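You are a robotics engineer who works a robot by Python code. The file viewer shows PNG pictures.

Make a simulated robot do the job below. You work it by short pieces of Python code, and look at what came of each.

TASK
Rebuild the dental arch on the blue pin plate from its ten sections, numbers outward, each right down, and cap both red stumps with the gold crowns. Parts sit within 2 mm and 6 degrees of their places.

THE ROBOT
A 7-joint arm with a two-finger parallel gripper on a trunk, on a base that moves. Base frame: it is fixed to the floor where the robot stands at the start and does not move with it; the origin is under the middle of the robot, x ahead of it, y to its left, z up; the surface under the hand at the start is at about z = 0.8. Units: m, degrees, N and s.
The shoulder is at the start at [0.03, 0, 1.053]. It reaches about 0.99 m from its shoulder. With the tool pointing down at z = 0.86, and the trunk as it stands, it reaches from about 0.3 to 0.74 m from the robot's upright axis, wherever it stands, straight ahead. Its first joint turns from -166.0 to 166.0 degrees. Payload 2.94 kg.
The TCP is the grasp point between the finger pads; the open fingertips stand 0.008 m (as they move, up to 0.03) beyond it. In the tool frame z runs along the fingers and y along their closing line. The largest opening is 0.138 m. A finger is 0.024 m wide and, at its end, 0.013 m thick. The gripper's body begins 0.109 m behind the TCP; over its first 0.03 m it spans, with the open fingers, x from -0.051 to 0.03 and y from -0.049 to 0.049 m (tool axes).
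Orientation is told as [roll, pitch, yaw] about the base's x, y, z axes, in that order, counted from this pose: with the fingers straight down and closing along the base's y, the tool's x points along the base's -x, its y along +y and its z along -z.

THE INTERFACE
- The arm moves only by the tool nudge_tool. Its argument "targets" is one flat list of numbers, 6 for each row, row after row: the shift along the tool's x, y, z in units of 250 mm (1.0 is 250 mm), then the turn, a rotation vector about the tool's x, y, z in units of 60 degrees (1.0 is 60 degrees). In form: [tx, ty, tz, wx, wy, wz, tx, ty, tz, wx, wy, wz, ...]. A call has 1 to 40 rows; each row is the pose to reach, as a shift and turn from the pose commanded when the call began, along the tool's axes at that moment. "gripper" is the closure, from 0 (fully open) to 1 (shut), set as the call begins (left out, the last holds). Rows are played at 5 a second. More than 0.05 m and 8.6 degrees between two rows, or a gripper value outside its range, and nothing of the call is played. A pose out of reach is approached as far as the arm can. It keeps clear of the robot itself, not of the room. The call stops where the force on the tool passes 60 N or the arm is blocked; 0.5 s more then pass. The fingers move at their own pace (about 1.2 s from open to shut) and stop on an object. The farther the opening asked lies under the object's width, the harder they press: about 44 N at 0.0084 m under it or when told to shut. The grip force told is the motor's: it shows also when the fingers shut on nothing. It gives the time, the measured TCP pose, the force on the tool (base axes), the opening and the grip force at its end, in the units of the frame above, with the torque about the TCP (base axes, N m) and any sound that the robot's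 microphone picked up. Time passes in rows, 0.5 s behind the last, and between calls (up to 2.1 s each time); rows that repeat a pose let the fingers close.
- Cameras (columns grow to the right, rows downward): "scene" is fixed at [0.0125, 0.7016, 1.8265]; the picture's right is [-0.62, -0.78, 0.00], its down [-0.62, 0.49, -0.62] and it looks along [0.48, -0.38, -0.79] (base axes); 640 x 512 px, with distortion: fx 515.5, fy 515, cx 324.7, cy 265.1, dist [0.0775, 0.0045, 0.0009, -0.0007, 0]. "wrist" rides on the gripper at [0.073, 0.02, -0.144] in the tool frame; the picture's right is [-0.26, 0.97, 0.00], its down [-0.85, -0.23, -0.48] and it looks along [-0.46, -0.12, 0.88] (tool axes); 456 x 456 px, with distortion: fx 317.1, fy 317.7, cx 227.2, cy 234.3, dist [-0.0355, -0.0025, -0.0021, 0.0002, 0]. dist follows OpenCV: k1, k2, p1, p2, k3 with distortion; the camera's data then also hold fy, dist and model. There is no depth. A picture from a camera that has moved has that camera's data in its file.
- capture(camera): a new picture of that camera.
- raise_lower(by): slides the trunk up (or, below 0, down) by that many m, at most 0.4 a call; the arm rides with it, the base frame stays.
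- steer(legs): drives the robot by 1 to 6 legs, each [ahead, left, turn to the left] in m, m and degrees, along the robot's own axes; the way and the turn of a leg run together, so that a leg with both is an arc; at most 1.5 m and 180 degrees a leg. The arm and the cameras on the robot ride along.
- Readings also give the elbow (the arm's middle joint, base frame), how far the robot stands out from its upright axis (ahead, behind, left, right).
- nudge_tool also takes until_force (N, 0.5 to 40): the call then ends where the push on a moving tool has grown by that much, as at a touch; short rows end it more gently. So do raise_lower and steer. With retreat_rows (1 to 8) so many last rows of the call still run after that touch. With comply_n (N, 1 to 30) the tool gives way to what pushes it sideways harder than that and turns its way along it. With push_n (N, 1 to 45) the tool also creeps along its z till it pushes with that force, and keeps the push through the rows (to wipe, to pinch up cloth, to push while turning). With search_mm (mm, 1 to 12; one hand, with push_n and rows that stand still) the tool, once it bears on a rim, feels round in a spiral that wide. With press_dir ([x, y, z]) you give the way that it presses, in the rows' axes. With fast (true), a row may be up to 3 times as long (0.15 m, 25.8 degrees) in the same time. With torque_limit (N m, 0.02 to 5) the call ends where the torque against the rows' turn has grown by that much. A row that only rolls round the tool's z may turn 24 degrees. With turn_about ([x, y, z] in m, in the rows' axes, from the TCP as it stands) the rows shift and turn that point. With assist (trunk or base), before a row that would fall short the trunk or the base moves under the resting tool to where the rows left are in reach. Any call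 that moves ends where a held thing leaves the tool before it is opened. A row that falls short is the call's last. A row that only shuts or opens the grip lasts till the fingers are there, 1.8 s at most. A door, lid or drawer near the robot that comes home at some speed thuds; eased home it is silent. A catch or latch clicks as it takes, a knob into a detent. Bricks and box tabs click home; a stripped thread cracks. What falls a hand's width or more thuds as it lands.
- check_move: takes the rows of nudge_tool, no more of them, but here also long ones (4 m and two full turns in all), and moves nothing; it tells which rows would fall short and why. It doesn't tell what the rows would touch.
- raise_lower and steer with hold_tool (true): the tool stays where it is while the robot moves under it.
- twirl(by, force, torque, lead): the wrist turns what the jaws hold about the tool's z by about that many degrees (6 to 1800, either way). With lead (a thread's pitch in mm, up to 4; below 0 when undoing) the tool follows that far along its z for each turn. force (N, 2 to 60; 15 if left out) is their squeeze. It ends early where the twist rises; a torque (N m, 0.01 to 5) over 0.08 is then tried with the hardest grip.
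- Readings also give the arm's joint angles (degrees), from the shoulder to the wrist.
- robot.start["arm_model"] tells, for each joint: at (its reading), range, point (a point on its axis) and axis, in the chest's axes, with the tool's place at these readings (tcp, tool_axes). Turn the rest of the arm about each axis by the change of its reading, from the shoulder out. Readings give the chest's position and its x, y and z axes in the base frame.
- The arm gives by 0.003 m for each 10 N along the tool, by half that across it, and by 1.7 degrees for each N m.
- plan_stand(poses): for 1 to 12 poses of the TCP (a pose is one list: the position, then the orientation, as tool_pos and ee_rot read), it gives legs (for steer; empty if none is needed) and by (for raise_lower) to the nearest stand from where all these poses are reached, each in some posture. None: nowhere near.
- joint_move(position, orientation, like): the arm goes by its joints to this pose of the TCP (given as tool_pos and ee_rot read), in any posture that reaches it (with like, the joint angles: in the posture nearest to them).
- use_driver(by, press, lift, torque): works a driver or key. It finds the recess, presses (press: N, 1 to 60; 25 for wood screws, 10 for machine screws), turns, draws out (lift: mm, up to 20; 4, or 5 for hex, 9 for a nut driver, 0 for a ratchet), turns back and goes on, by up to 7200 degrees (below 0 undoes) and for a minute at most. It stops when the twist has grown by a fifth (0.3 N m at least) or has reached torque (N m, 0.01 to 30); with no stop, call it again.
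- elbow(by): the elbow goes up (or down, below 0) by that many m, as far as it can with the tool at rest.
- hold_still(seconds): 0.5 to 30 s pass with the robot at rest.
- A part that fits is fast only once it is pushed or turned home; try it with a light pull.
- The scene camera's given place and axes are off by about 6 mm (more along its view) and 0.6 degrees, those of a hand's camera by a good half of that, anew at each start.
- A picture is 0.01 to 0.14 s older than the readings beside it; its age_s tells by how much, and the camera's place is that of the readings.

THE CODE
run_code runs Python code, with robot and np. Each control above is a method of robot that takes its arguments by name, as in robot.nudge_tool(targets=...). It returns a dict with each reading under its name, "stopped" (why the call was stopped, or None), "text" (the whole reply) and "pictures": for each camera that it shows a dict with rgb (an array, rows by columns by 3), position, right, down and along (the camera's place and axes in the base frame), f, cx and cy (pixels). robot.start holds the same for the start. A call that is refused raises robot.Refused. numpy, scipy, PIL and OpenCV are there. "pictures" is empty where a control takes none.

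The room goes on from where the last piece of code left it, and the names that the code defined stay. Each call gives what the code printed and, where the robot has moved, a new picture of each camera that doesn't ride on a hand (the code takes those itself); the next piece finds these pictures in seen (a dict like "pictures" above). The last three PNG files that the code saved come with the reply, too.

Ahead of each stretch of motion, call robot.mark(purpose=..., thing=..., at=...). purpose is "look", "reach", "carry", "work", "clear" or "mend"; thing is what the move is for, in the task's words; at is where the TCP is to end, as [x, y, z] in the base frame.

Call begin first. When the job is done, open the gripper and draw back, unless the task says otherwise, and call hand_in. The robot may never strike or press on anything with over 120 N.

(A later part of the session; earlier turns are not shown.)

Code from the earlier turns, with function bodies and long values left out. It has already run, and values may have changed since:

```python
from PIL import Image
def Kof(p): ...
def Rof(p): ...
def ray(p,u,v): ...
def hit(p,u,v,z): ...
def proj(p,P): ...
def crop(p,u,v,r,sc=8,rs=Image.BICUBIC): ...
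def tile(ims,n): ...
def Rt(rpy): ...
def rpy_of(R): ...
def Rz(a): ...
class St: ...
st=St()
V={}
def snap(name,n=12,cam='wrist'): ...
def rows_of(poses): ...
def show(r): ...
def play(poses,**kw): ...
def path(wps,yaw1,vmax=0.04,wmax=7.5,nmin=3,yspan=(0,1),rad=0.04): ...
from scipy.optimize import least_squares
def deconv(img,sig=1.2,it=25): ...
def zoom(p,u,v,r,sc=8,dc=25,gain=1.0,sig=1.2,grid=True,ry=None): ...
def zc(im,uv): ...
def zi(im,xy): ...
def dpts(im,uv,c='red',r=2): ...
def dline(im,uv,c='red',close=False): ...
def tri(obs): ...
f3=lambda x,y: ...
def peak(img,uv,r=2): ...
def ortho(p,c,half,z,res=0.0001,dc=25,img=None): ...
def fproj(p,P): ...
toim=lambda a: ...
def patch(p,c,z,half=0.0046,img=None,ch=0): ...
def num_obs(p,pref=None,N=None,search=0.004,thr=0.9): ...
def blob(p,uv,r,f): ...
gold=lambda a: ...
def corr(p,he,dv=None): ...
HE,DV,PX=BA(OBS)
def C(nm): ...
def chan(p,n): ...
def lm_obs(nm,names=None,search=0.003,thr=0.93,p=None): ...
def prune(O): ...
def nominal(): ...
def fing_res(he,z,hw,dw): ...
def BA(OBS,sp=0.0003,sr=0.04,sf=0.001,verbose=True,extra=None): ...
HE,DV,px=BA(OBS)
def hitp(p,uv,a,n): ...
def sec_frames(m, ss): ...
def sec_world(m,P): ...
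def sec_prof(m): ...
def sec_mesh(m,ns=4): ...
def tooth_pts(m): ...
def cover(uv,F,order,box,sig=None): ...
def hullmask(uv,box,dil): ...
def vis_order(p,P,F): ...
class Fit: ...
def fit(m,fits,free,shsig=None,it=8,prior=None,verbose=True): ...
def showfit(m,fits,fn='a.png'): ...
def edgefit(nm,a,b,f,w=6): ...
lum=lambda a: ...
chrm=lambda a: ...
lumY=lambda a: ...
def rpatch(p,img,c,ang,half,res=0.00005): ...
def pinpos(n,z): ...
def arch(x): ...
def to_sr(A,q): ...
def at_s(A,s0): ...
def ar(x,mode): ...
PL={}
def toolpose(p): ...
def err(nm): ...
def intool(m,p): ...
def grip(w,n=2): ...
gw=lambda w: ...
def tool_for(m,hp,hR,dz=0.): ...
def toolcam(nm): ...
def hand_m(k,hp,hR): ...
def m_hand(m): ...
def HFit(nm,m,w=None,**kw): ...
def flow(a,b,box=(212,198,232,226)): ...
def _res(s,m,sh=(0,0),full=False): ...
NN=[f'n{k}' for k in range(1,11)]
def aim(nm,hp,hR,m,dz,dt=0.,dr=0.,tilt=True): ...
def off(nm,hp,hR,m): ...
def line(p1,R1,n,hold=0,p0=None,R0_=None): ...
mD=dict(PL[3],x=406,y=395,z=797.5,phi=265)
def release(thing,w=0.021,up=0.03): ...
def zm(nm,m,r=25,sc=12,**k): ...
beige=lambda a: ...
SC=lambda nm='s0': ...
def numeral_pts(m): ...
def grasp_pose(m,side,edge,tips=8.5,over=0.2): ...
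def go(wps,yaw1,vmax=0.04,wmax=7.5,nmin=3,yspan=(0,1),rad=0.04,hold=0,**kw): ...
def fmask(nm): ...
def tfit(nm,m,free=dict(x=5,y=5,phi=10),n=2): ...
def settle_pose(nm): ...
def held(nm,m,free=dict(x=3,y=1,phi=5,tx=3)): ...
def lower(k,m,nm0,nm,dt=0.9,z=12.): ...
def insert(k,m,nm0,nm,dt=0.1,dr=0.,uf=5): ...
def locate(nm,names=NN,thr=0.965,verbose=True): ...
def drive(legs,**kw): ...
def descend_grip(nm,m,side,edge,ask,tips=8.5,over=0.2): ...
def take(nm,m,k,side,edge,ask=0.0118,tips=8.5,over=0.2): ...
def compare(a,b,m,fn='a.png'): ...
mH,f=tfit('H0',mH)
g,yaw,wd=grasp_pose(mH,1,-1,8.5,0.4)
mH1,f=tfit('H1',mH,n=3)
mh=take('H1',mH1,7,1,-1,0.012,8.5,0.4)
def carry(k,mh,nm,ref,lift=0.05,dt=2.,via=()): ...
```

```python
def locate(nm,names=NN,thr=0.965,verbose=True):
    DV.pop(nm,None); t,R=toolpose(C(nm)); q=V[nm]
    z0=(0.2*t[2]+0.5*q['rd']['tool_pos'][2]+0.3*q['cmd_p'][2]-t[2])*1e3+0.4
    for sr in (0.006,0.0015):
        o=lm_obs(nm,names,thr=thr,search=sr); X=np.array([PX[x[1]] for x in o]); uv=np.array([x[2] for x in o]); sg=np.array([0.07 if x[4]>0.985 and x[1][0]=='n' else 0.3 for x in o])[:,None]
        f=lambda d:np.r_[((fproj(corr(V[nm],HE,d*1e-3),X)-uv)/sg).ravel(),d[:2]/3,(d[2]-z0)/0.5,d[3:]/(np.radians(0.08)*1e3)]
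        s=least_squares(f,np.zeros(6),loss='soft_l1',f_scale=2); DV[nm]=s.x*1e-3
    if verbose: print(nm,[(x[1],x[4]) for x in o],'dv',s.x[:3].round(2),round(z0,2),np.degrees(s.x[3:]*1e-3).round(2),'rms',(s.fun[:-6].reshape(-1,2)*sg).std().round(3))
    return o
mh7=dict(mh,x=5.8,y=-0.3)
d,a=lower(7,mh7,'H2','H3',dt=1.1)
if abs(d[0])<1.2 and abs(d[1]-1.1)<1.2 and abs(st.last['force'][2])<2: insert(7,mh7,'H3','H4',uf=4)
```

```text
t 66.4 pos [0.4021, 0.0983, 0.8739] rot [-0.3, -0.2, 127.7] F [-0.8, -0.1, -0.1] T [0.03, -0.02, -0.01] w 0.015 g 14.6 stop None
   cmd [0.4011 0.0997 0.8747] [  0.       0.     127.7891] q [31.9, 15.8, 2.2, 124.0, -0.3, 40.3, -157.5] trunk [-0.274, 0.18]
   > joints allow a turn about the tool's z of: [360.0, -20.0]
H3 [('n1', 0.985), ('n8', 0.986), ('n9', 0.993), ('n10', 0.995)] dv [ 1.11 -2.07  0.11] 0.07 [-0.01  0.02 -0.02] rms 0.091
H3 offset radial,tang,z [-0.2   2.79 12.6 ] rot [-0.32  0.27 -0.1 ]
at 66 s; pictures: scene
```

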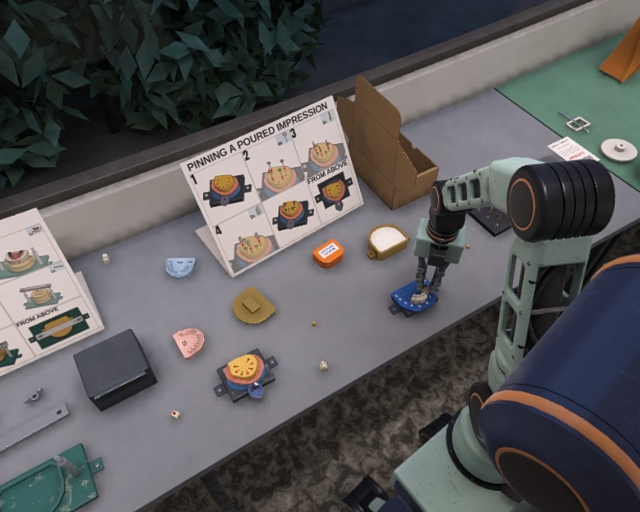

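```python
def trim(k,m,nm0,nm,dt=0.3,z=11.3):
    hp,hR=m_hand(m); play(line(*aim(nm0,hp,hR,PL[k],z,dt=dt,tilt=False),2)); snap(nm,8); locate(nm); return off(nm,hp,hR,PL[k])
d,a=trim(7,mh7,'H3','H3b')
if abs(d[0])<1.2 and abs(d[1])<1.5 and abs(st.last['force'][2])<2: insert(7,mh7,'H3b','H4',uf=4)
```

```text
t 67.1 pos [0.401, 0.1003, 0.8733] rot [-0.3, -0.2, 127.7] F [-0.1, -0.1, 0.3] T [0.01, -0.06, 0.03] w 0.015 g 14.4 stop None
   cmd [0.3996 0.1019 0.8734] [  0.       0.     127.8898] q [31.7, 15.5, 2.2, 124.5, -0.4, 40.0, -157.3] trunk [-0.274, 0.18]
   > joints allow a turn about the tool's z of: [360.0, -20.0]
H3b [('n1', 0.977), ('n8', 0.986), ('n9', 0.992), ('n10', 0.993)] dv [ 1.94 -3.31 -0.27] -0.49 [-0.    0.02 -0.05] rms 0.077
H3b offset radial,tang,z [-0.35  0.81 12.07] rot [-0.21  0.31 -0.07]
t 68.4 pos [0.4002, 0.1009, 0.8718] rot [-0.3, -0.1, 127.8] F [1.7, -0.9, 0.3] T [-0.03, -0.03, 0.04] w 0.015 g 14.3 stop stopped in row 4: the force on the tool changed by as much as was asked; the commanded pose now lies on the row's line, as far along as the tool got
   cmd [0.4002 0.1009 0.8718] [ -0.3  -0.1 127.8] q [31.7, 15.7, 2.3, 124.9, -0.4, 39.3, -157.2] trunk [-0.274, 0.18]
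   > joints allow a turn about the tool's z of: [360.0, -70.0]
   > stopped in row 4: the force on the tool changed by as much as was asked; the commanded pose now lies on the row's line, as far along as the tool got
H4 [('n1', 0.976), ('n8', 0.987), ('n9', 0.991), ('n10', 0.992)] dv [ 2.37 -2.05 -0.14] 0.72 [-0.04  0.   -0.02] rms 0.122
H4 offset radial,tang,z [-0.03 -0.38  9.06] rot [-0.13  0.21 -0.09]
at 68 s; pictures: scene, b.png
```

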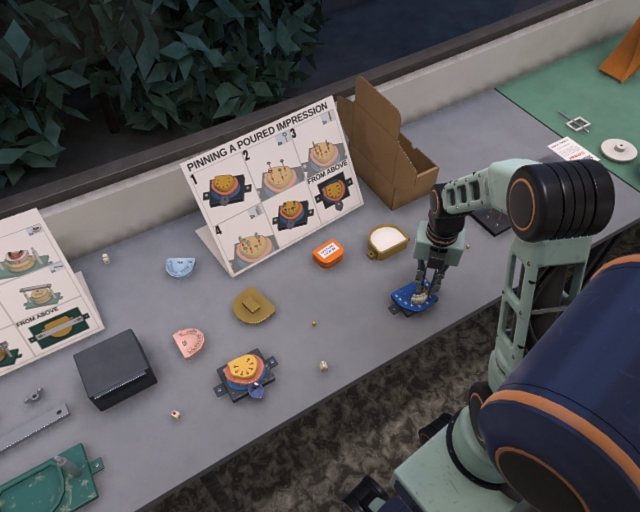

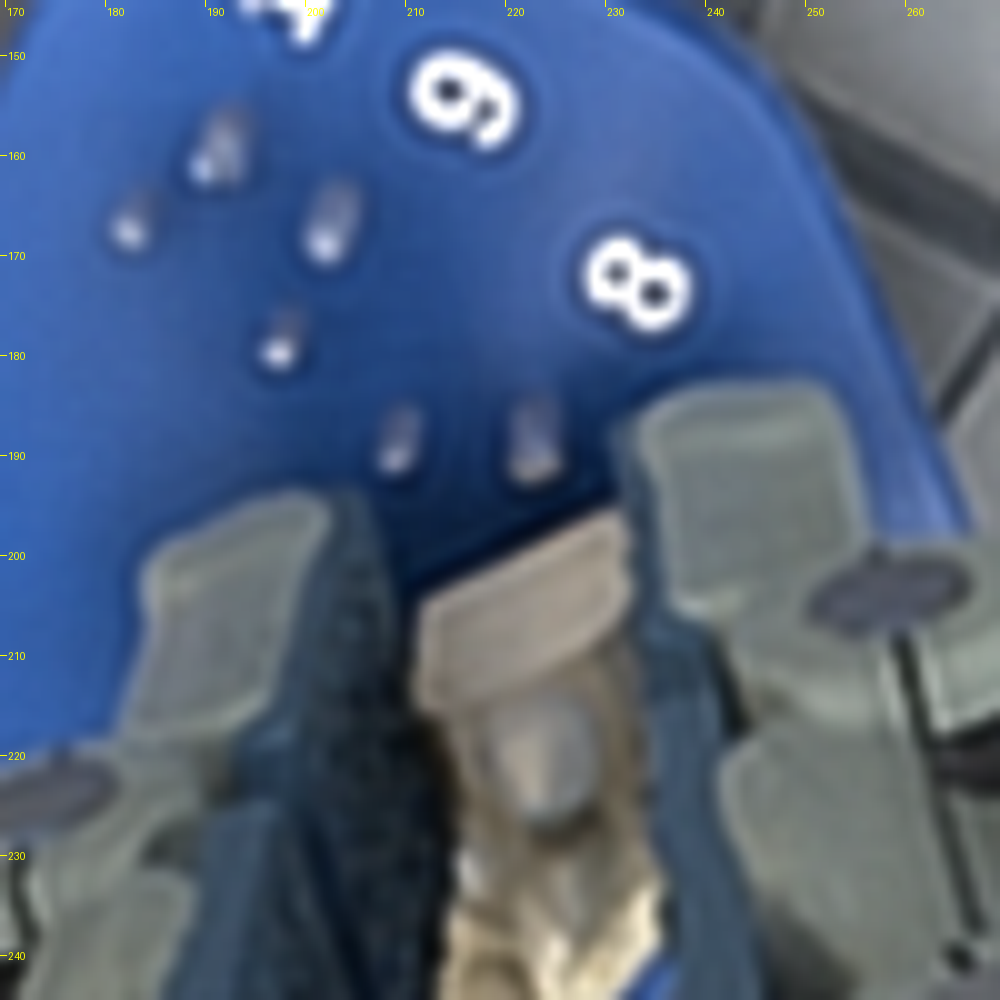

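```python
def retry(k,m,nm0,nm,dt,dr,z=9.8,uf=5):
    hp,hR=m_hand(m); p1,R1=aim(nm0,hp,hR,PL[k],z,dt=dt,dr=dr,tilt=False)
    d,_=off(nm0,hp,hR,PL[k]); p1=st.p+Rz(PL[k]['phi'])@(np.array([dr,dt,z])-d)/1e3; R1=st.R; p2=p1-[0,0,(z+2.5)/1e3]
    play(line(p1,R1,1,1)+line(p2,R1,9,p0=p1,R0_=R1),until_force=uf)
    snap(nm,10); locate(nm); zoom(V[nm],220,195,50,10,gain=1.5).save('b.png'); return off(nm,hp,hR,PL[k])
retry(7,mh7,'H4','H5',0.45,-0.15)
```

```text
H4 offset radial,tang,z [-0.03 -0.38  9.06] rot [-0.13  0.21 -0.09]
t 70.5 pos [0.4021, 0.1009, 0.867] rot [-0.3, -0.2, 127.6] F [0.6, -0.3, -0.2] T [0.0, 0.0, -0.03] w 0.015 g 14.4 stop stopped in row 8: the force on the tool changed by as much as was asked; the commanded pose now lies on the row's line, as far along as the tool got
   cmd [0.4021 0.1009 0.867 ] [ -0.3  -0.2 127.6] q [31.7, 16.3, 2.3, 124.8, -0.4, 39.0, -157.2] trunk [-0.274, 0.18]
   > joints allow a turn about the tool's z of: [360.0, -70.0]
   > stopped in row 8: the force on the tool changed by as much as was asked; the commanded pose now lies on the row's line, as far along as the tool got
H5 [('n1', 0.975), ('n8', 0.985), ('n9', 0.994), ('n10', 0.993)] dv [ 1.13 -1.52 -0.73] -0.66 [-0.  0. -0.] rms 0.066
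H5 offset radial,tang,z [-0.32  0.1   5.45] rot [-0.27  0.19 -0.13]
at 70 s; pictures: scene, b.png
```

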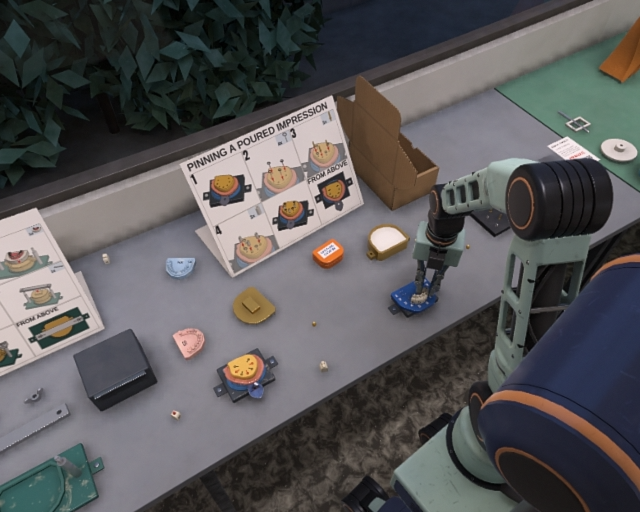

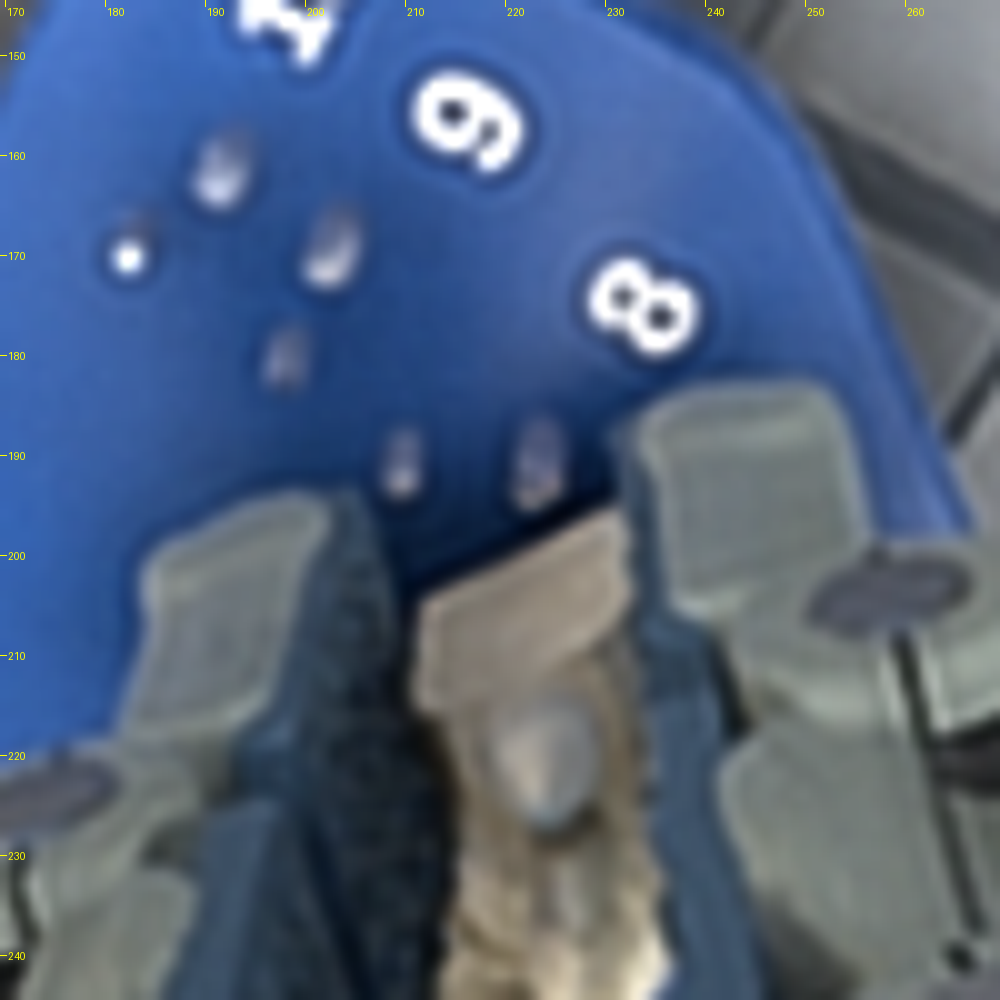

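```python
grip(0.021,1)
snap('H6',12); locate('H6')
def overlay(nm,ks,fn='b.png',r=45,sc=11,gain=1.5,c=(220,200)):
    ims=[]
    for ov in (0,1):
        im=zoom(V[nm],*c,r,sc,gain=gain); q=C(nm)
        for k in (ks if ov else []):
            P,F,_=sec_mesh(PL[k],1 if PL[k]['nt']==1 else 2); uv=fproj(q,P)
            for i in vis_order(q,P,F): dline(im,uv[F[i]],(255,0,0),True)
        ims.append(im)
    ims[1]=Image.blend(*ims,0.6); tile(ims,2).save(fn)
overlay('H6',[7],r=35,sc=12,c=(220,210))
```

```text
t 71.0 pos [0.3996, 0.0995, 0.8664] rot [-0.3, -0.2, 127.6] F [0.5, -0.8, 0.8] T [-0.01, 0.01, 0.02] w 0.0207 g 0.0 stop None
   cmd [0.4021 0.1009 0.867 ] [ -0.3  -0.2 127.6] q [31.9, 16.2, 2.3, 125.0, -0.4, 38.9, -157.3] trunk [-0.274, 0.18]
   > mean force: [0.46, -0.16, 0.06]
   > joints allow a turn about the tool's z of: [360.0, -70.0]
H6 [('n1', 0.978), ('n8', 0.992), ('n9', 0.992), ('n10', 0.994)] dv [ 1.24 -2.01  0.65] 0.4 [ 0.01  0.02 -0.04] rms 0.07
at 71 s; pictures: scene, b.png
```

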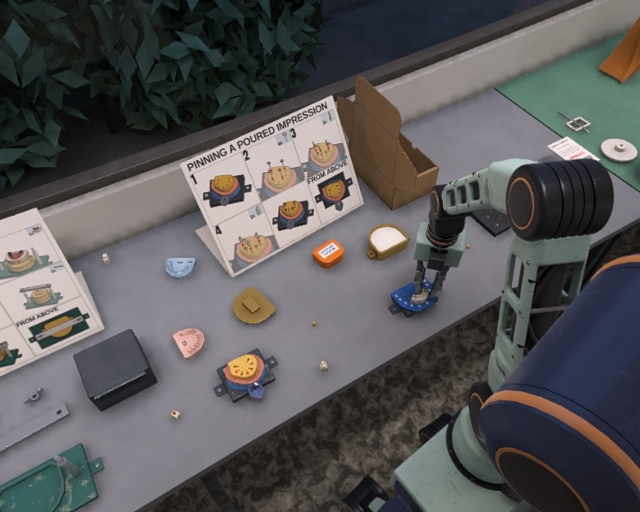

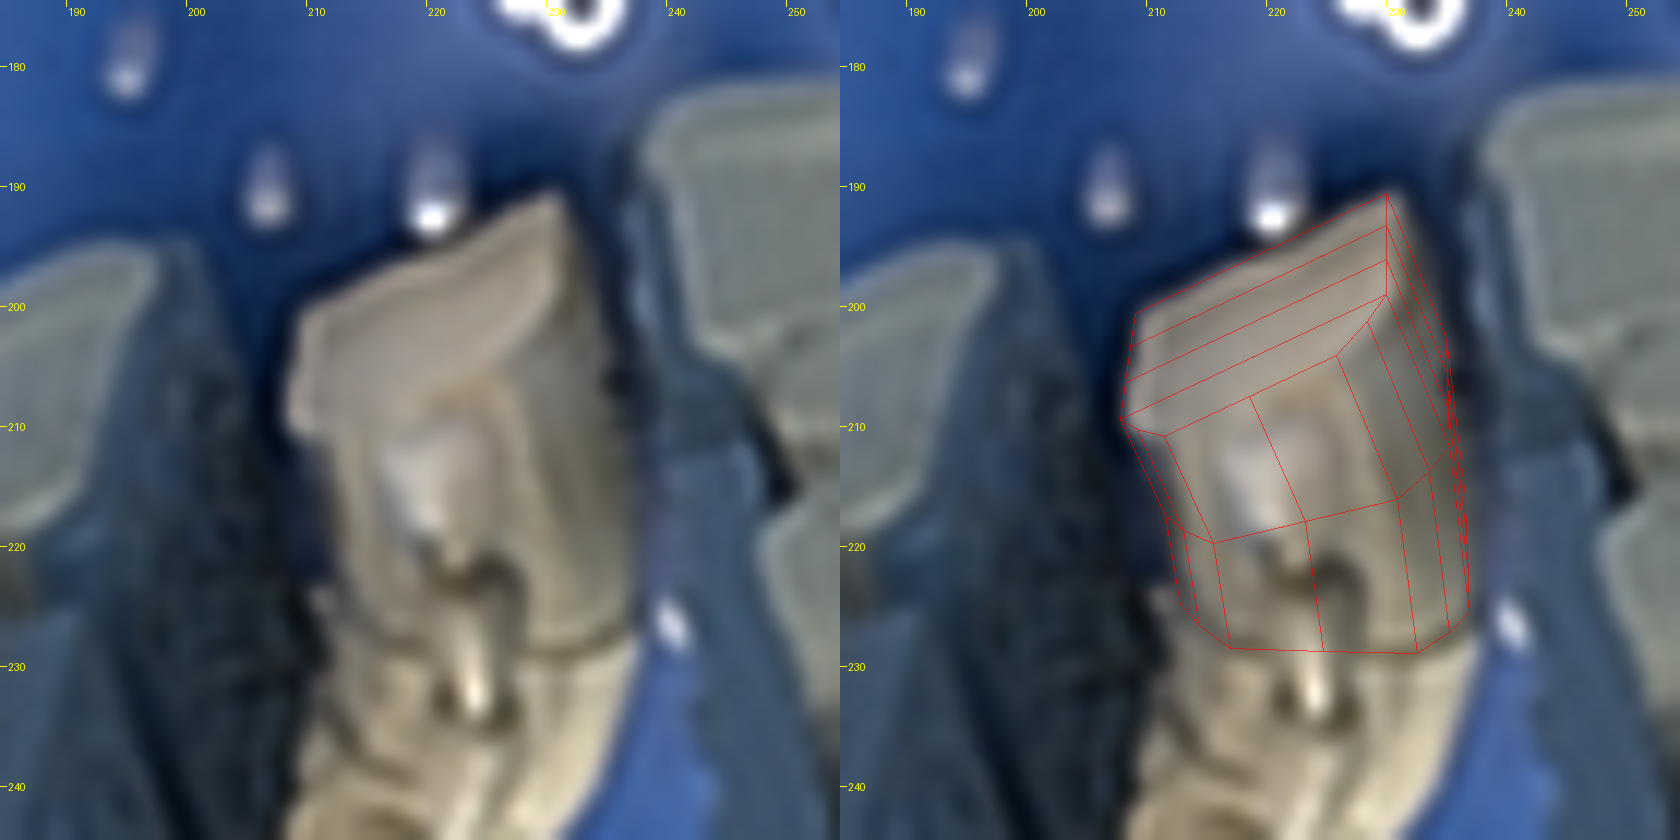

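```python
def rise(thing,up=0.03):
    p1=st.p+[0,0,up]; robot.mark(purpose='clear',thing=thing,at=list(p1))
    y=rpy_of(st.R)[2]; st.yaw=y+360*round((st.yaw-y)/360)
    return play([(st.p+np.array([0,0,up*f]),st.R) for f in (0.15,0.55)]+[(p1,Rt([0,0,st.yaw]))])
def reach(m,k,side,edge,nm,tips=8.5,over=0.,via=(),h=0.06,thing=None):
    g,yaw,wd=grasp_pose(m,side,edge,tips,over); print(g,yaw,wd)
    robot.mark(purpose='reach',thing=thing or f'section {k}',at=list(g))
    go([*via,g+[0,0,h],g+[0,0,0.02]],yaw,rad=0.035,yspan=(0,0.9),hold=2,gripper=gw(0.029))
    snap(nm,12); settle_pose(nm)
    m1,f=tfit(nm,m,n=3); f.show(m1).save('a.png'); print(intool(m1,C(nm))[0],err(nm))
    Image.fromarray(V[nm]['rgb']).resize((912,912),Image.BICUBIC).save('w.png'); return m1
rise('section 7',0.028)
mD1=reach(mD,8,-1,-1,'D1',over=-0.3,via=[st.p+[0,0.03,0.012]])
```

```text
t 72.1 pos [0.4006, 0.1002, 0.8939] rot [0.3, -0.1, 127.6] F [0.7, 0.3, -0.7] T [-0.01, 0.01, -0.02] w 0.0207 g 0.0 stop None
   cmd [0.4021 0.1009 0.895 ] [  0.    0.  127.6] q [31.5, 13.1, 2.3, 123.3, -1.0, 43.7, -156.4] trunk [-0.274, 0.18]
   > joints allow a turn about the tool's z of: [360.0, -20.0]
[0.4124 0.3963 0.8364] -17.92403090833227 15.520872087534839
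t 77.6 pos [0.4089, 0.3966, 0.8552] rot [-0.3, -0.1, -17.6] F [-0.3, -0.1, 0.1] T [-0.01, 0.02, 0.01] w 0.0288 g 0.0 stop None
   cmd [0.4124 0.3963 0.8564] [  0.      0.    -17.924] q [-12.8, 14.8, 5.8, 130.1, -3.1, 35.3, 38.4] trunk [-0.274, 0.18]
   > mean force: [0.13, -0.38, -0.18]
   > joints allow a turn about the tool's z of: [200.0, -270.0]
rms 3.04 x=408.94(0.02) y=398.27(0.02) phi=251.80(0.17) []
[0.0014 0.0021 0.0579] (array([-0.0027, -0.0002, -0.0003]), array([-0.3292,  0.0126,  0.4307]))
at 78 s; pictures: scene, a.png, w.png
```

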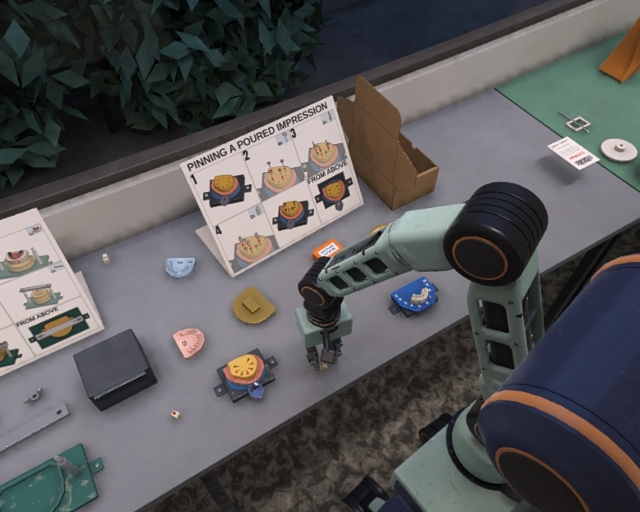

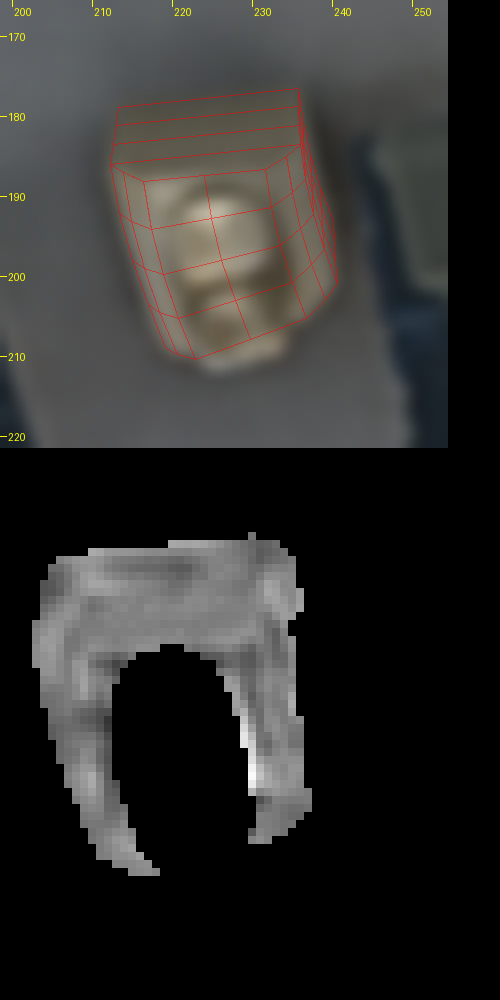

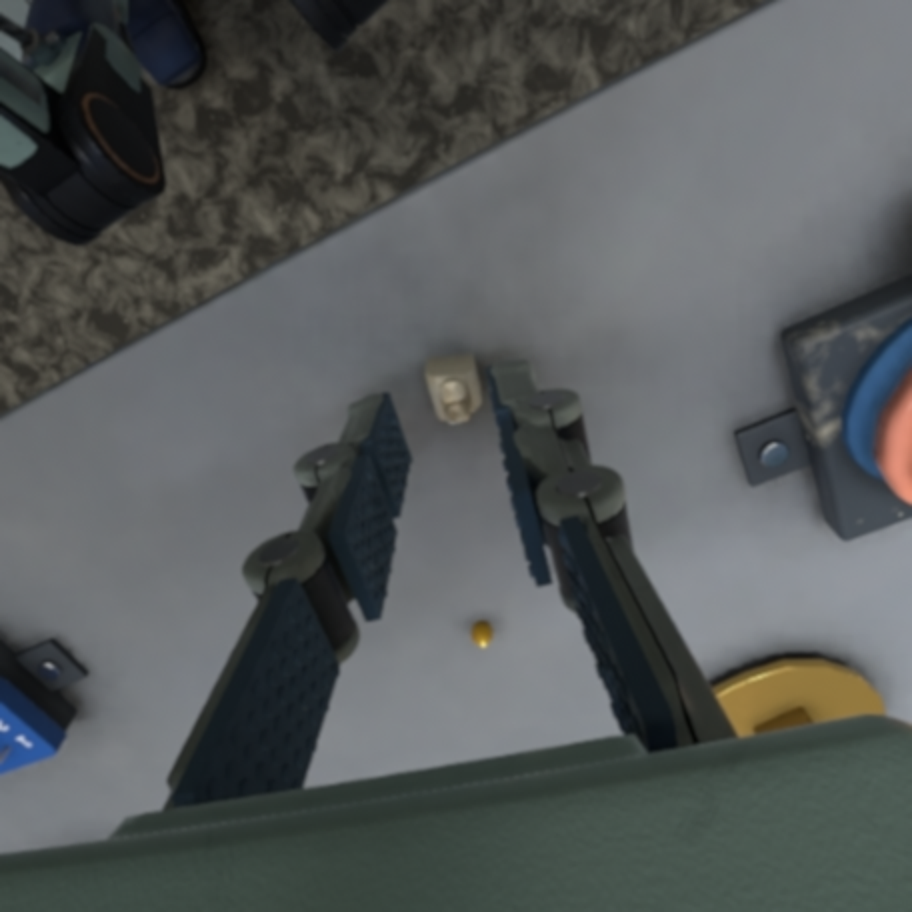

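```python
def play(poses,**kw):
    r=robot.nudge_tool(targets=rows_of(poses),**kw); st.last=r
    if r['stopped'] is None and 'push_n' not in kw and 'comply_n' not in kw:
        st.p=np.array(poses[-1][0],float); st.R=poses[-1][1].copy()
    elif r['stopped'] and "row's line" in r['stopped']:
        import re; i=int(re.search(r'row (\d+)',r['stopped']).group(1))-1
        a=poses[i-1][0] if i else st.p; b=poses[i][0]; e=(b-a)/(np.linalg.norm(b-a)+1e-12)
        st.p=a+e*((np.array(r['tool_pos'])-a)@e); st.R=poses[i][1].copy()
    else:
        st.p=np.array(r['tool_pos'],float); st.R=Rt(r['ee_rot'])
    st.log.append((st.p.copy(),st.R.copy(),{k:v for k,v in r.items() if k!='pictures'}))
    show(r); return r
st.p=st.p+[-0.0025,0,-0.0005]; V['D1']['cmd_p']=st.p.copy(); settle_pose('D1'); mD1,f=tfit('D1',mD1)
mh=take('D1',mD1,8,-1,-1,0.0118,8.5,-0.7)
```

```text
rms 2.93 x=408.04(0.02) y=398.37(0.02) phi=251.77(0.16) []
t 78.7 pos [0.4147, 0.3959, 0.8359] rot [-0.3, -0.1, -17.6] F [0.3, -0.8, -0.2] T [0.02, 0.04, 0.02] w 0.0288 g 0.1 stop None
   cmd [0.4155 0.3967 0.8364] [  0.       0.     -18.0137] q [-13.0, 18.1, 5.4, 129.7, -3.8, 32.4, 38.7] trunk [-0.274, 0.18]
   > joints allow a turn about the tool's z of: [200.0, -270.0]
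rms 2.87 x=407.35(0.02) y=398.13(0.02) phi=250.34(0.16) []
before closing [ 7.6867  0.023  38.2384] miss [ 0.8881 -0.1164  0.0492]
t 79.8 pos [0.4147, 0.3959, 0.8359] rot [-0.3, -0.1, -17.6] F [-0.3, 0.1, -0.6] T [0.0, 0.0, -0.03] w 0.0152 g 16.3 stop None
   cmd [0.4155 0.3967 0.8364] [  0.       0.     -18.0137] q [-13.0, 18.1, 5.4, 129.7, -3.8, 32.4, 38.7] trunk [-0.274, 0.18]
   > mean force: [-0.21, -0.25, 0.25]
   > joints allow a turn about the tool's z of: [200.0, -270.0]
pre {'x': np.float64(-7.69), 'y': np.float64(0.02), 'z': np.float64(-38.24), 'phi': np.float64(-92.06)}
rms 2.33 x=-7.49(0.03) y=-0.66(0.03) phi=-91.88(0.22) tx=0.67(0.17) []
at 80 s; pictures: scene, a.png, b.png
```

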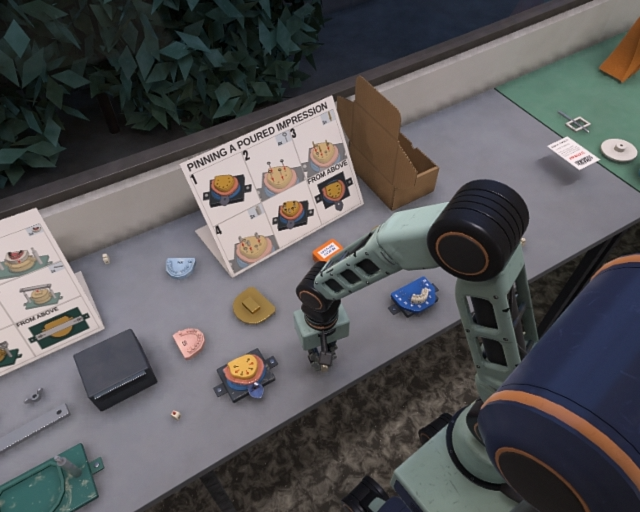

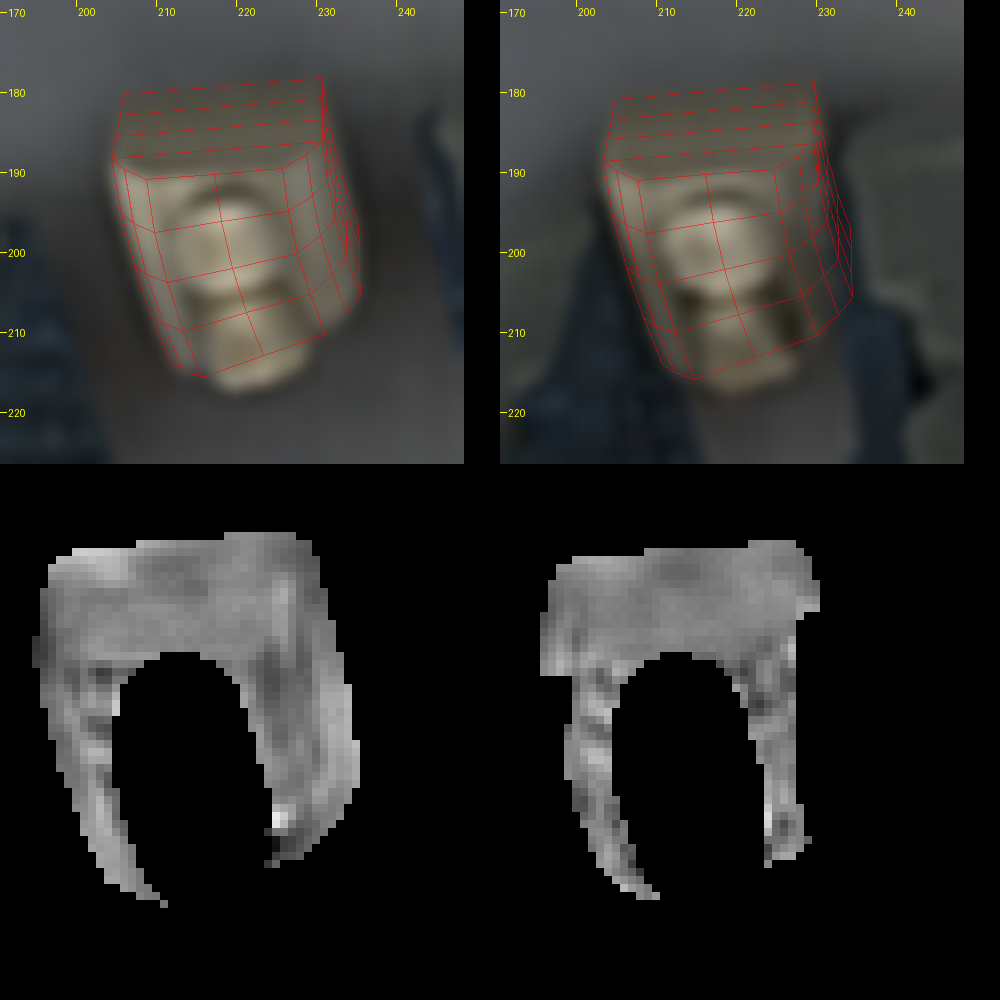

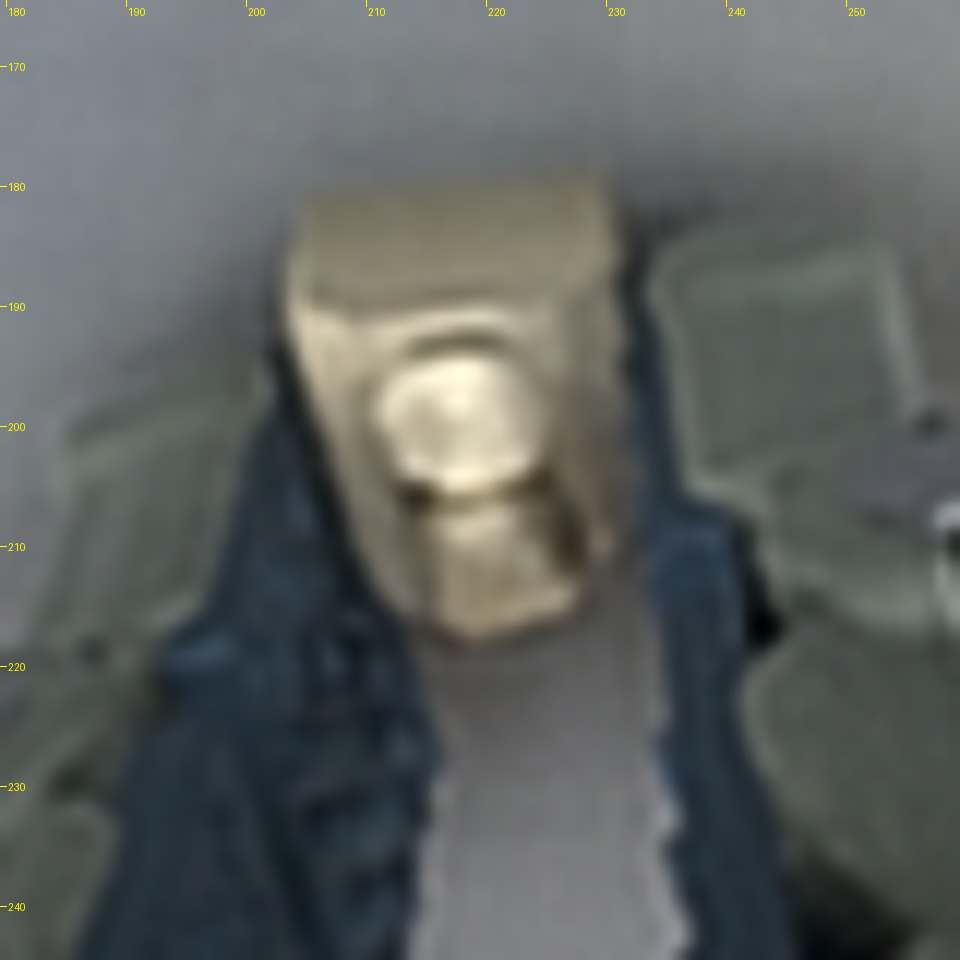

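```python
mh.update(x=-7.6,phi=-91.5,tx=0)
carry(8,mh,'D2','D1b',lift=0.06,dt=2.5)
```

```text
t 82.8 pos [0.4193, 0.0901, 0.891] rot [-0.3, 0.0, -30.2] F [0.6, -0.2, 0.4] T [0.02, -0.01, -0.01] w 0.0152 g 17.5 stop None
   cmd [0.4186 0.0902 0.8914] [  0.       0.     -30.5685] q [18.6, 16.5, -12.0, 119.7, 4.4, 44.2, -3.4] trunk [-0.274, 0.18]
   > joints allow a turn about the tool's z of: [230.0, -230.0]
D2 [('n1', 0.991), ('n2', 0.992), ('n3', 0.994), ('n4', 0.995), ('n5', 0.995), ('n6', 0.995), ('n7', 0.979), ('n8', 0.996)] dv [-0.89  0.31 -0.3 ] 0.52 [-0.01  0.01  0.04] rms 0.037
D2 offset radial,tang,z [-0.71  2.94 28.29] rot [ 0.16 -0.26  0.41]
at 83 s; pictures: scene, a.png, b.png
```

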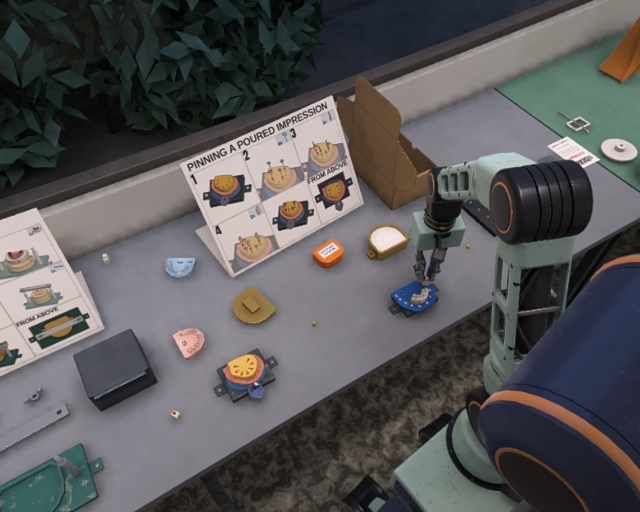

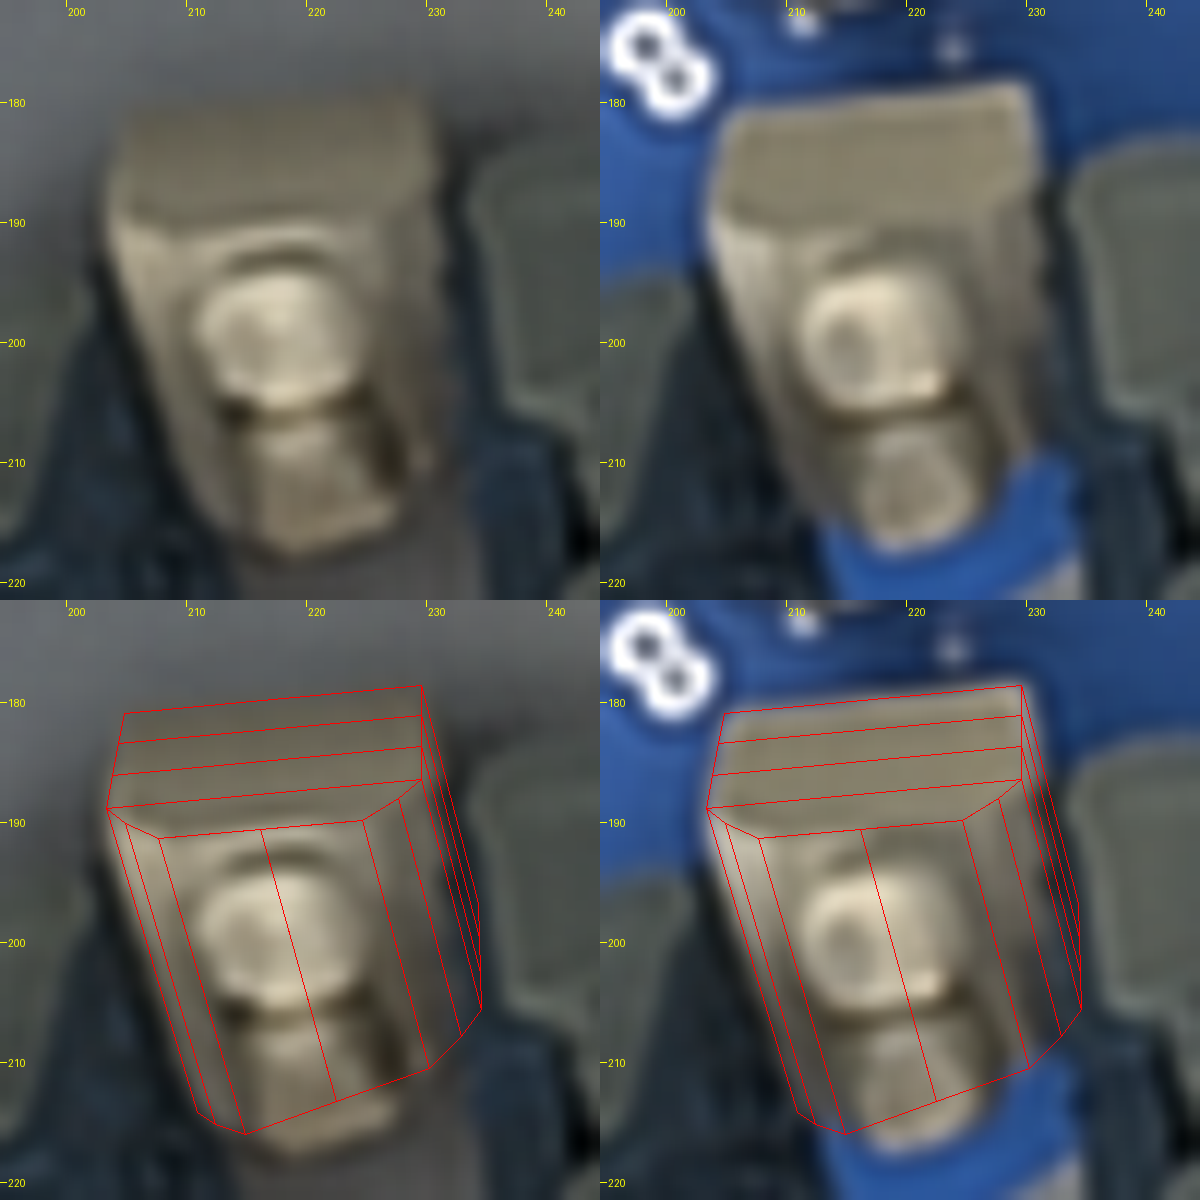

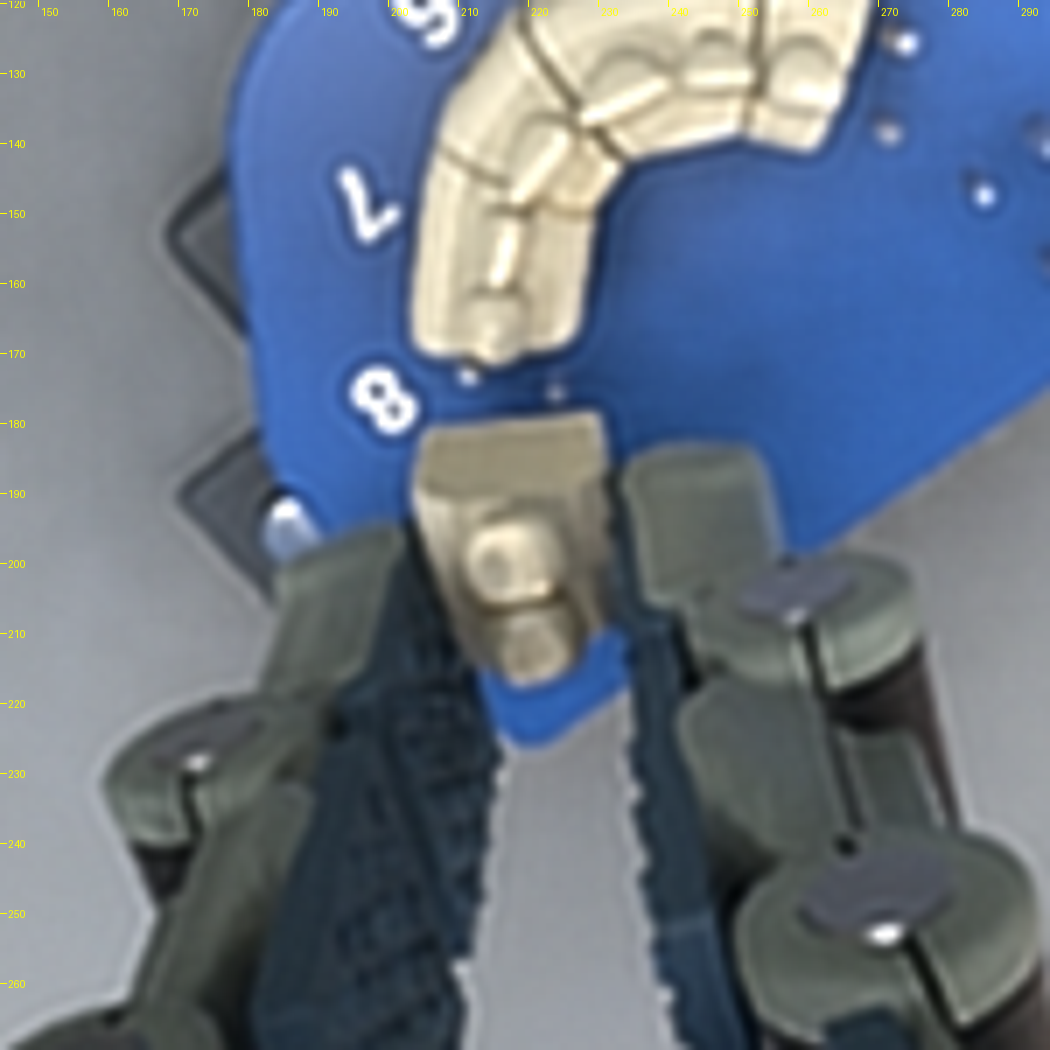

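```python
def place(k,m,nm0,sg=1,uf=5):
    d,a=lower(k,m,nm0,nm0+'l',dt=1.0*sg); n=nm0+'l'
    if abs(st.last['force'][2])>2.5: print('touching'); return
    if abs(d[0])>1.2 or abs(d[1])>1.9: d,a=trim(k,m,n,nm0+'t',dt=0.5*sg); n=nm0+'t'
    return insert(k,m,n,nm0+'i',dt=0.25*sg,uf=uf)
m_,f=held('D2',mh)
mh8=dict(mh,x=-7.7,y=-0.6)
place(8,mh8,'D2')
```

```text
rms 5.40 x=-7.73(0.02) y=-0.41(0.02) phi=-90.63(0.19) tx=-0.32(0.15) []
t 83.9 pos [0.417, 0.0887, 0.8756] rot [-0.3, 0.0, -30.7] F [0.6, 0.5, 0.2] T [-0.01, 0.03, -0.02] w 0.0152 g 16.9 stop None
   cmd [0.4166 0.0903 0.8751] [  0.       0.     -30.9825] q [18.9, 17.8, -11.9, 121.0, 5.0, 41.6, -3.6] trunk [-0.274, 0.18]
   > joints allow a turn about the tool's z of: [230.0, -230.0]
D2l [('n1', 0.994), ('n2', 0.996), ('n3', 0.995), ('n4', 0.997), ('n5', 0.996), ('n6', 0.995), ('n7', 0.982)] dv [-0.05 -0.06  0.03] -0.1 [ 0.   -0.02  0.01] rms 0.034
D2l offset radial,tang,z [ 1.05  0.95 13.67] rot [ 0.12 -0.24 -0.08]
t 86.5 pos [0.4168, 0.0906, 0.861] rot [-0.4, 0.2, -30.6] F [-0.7, 0.4, 0.1] T [-0.03, 0.05, -0.02] w 0.0152 g 17.2 stop stopped in row 10: the force on the tool changed by as much as was asked; the commanded pose now lies on the row's line, as far along as the tool got
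   cmd [0.4165 0.0914 0.861 ] [  0.       0.     -30.9044] q [19.0, 19.5, -11.7, 121.5, 5.4, 39.7, -3.8] trunk [-0.274, 0.18]
   > joints allow a turn about the tool's z of: [230.0, -230.0]
   > stopped in row 10: the force on the tool changed by as much as was asked; the commanded pose now lies on the row's line, as far along as the tool got
D2i [('n1', 0.991), ('n2', 0.995), ('n3', 0.997), ('n4', 0.992), ('n5', 0.996), ('n6', 0.992), ('n7', 0.978)] dv [-1.03  0.36 -0.13] -0.45 [ 0.   -0.03  0.04] rms 0.04
D2i offset radial,tang,z [ 0.31  0.11 -0.43] rot [-0.11 -0.35 -0.  ]
at 86 s; pictures: scene, b.png
```

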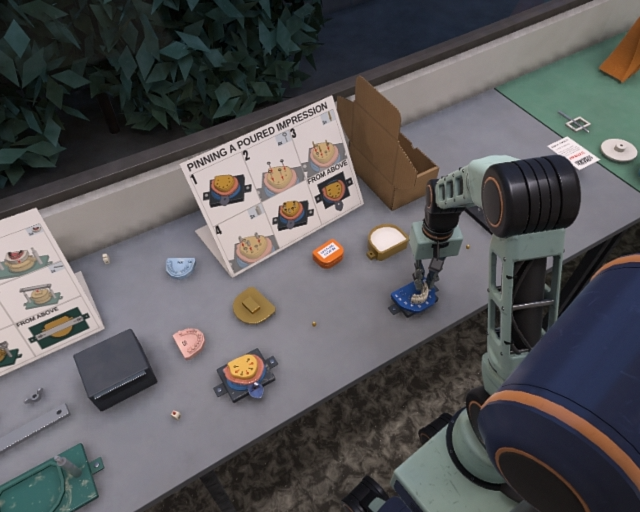

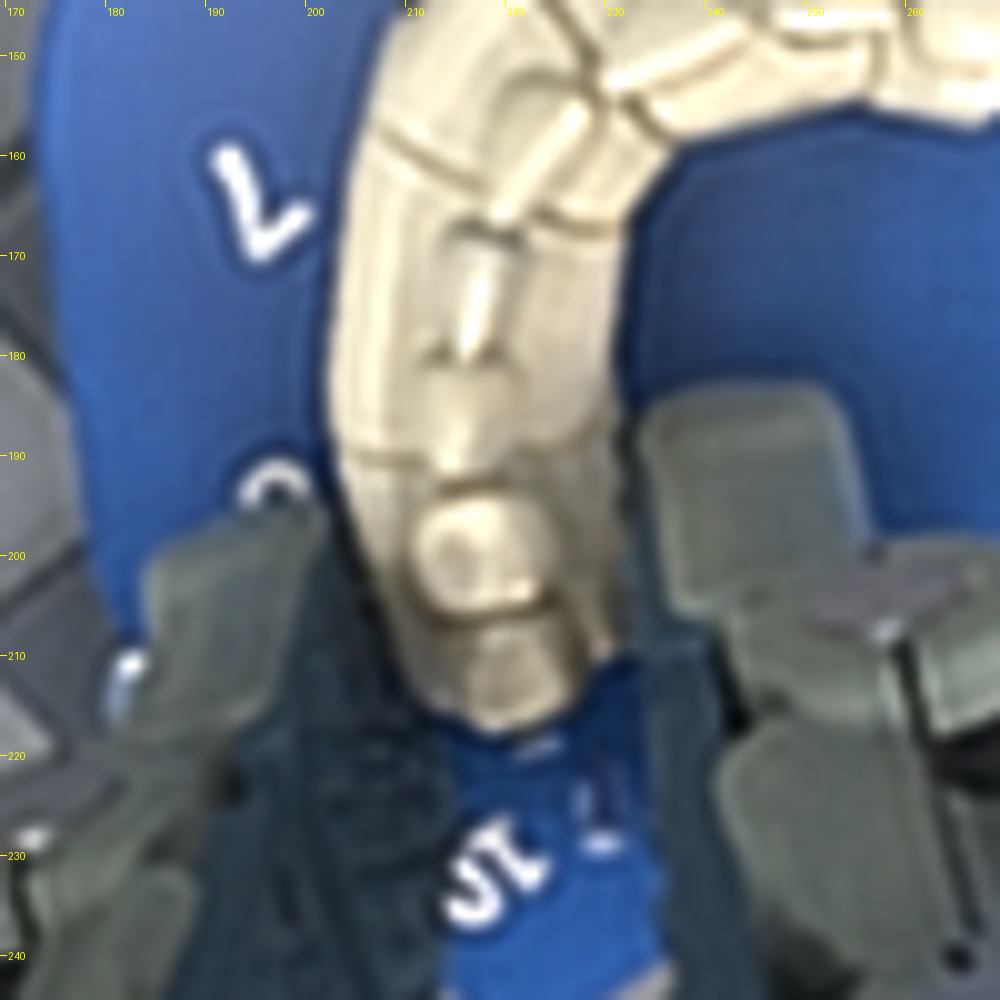

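```python
release('section 8',0.021,0.035)
snap('D5',8); locate('D5')
snap('s3',8,cam='scene')
for xy in [(397,402),(0,517),(500,660)]: print('carton',hit(C('H0'),*f3(*xy),0.798))
for xy in [(1363,180),(1295,1070)]: print('edge',hit(C('H0'),*f3(*xy),0.798))
for uv in [(0,207),(385,0)]: print('edge',hit(C('D1'),*uv,0.798))
for uv in [(535,341),(548,335)]: print('leg',hit(SC(),*uv,0.0))
print('leg D1',hit(C('D1'),168,21,0.0),hit(C('D1'),150,0,0.0),hit(C('D1'),192,0,0.0),'toe',hit(C('D1'),88,43,0.0), C('D1')['position'])
zoom(V['s3'],400,400,240,3,dc=0,gain=1.8,ry=112).save('a.png')
zoom(V['D1'],110,80,110,5,dc=10,gain=2.2,ry=80).save('b.png')
zoom(V['F1'],30,260,30,5,dc=10,gain=2.0,ry=150).save('c.png')
```

```text
t 88.0 pos [0.417, 0.0906, 0.8953] rot [0.1, 0.2, -30.6] F [-0.7, -1.0, -0.3] T [-0.01, 0.02, -0.02] w 0.0209 g 0.0 stop None
   cmd [0.4165 0.0914 0.896 ] [  0.       0.     -30.9044] q [18.7, 15.5, -12.1, 120.0, 4.6, 45.0, -3.2] trunk [-0.274, 0.18]
   > joints allow a turn about the tool's z of: [230.0, -180.0]
D5 [('n1', 0.991), ('n2', 0.993), ('n3', 0.993), ('n4', 0.996), ('n5', 0.992), ('n6', 0.99), ('n7', 0.983), ('n9', 0.966), ('n10', 0.991)] dv [ 0.04 -0.03  0.28] -0.51 [-0.05 -0.03  0.02] rms 0.068
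carton [ 0.6463 -0.1797  0.798 ]
carton [ 0.8252 -0.1997  0.798 ]
carton [ 0.6578 -0.0654  0.798 ]
edge [ 0.2896 -0.1276  0.798 ]
edge [0.3415 0.3409 0.798 ]
edge [0.333 0.253 0.798]
edge [0.3644 0.5261 0.798 ]
leg [ 0.294  -0.5799  0.    ]
leg [ 0.2801 -0.6423  0.    ]
leg D1 [0.1732 0.3527 0.    ] [0.1098 0.3415 0.    ] [0.1698 0.4336 0.    ] toe [0.0926 0.136  0.    ] [0.3458 0.4408 1.0018]
at 88 s; pictures: scene, a.png, b.png, c.png
```

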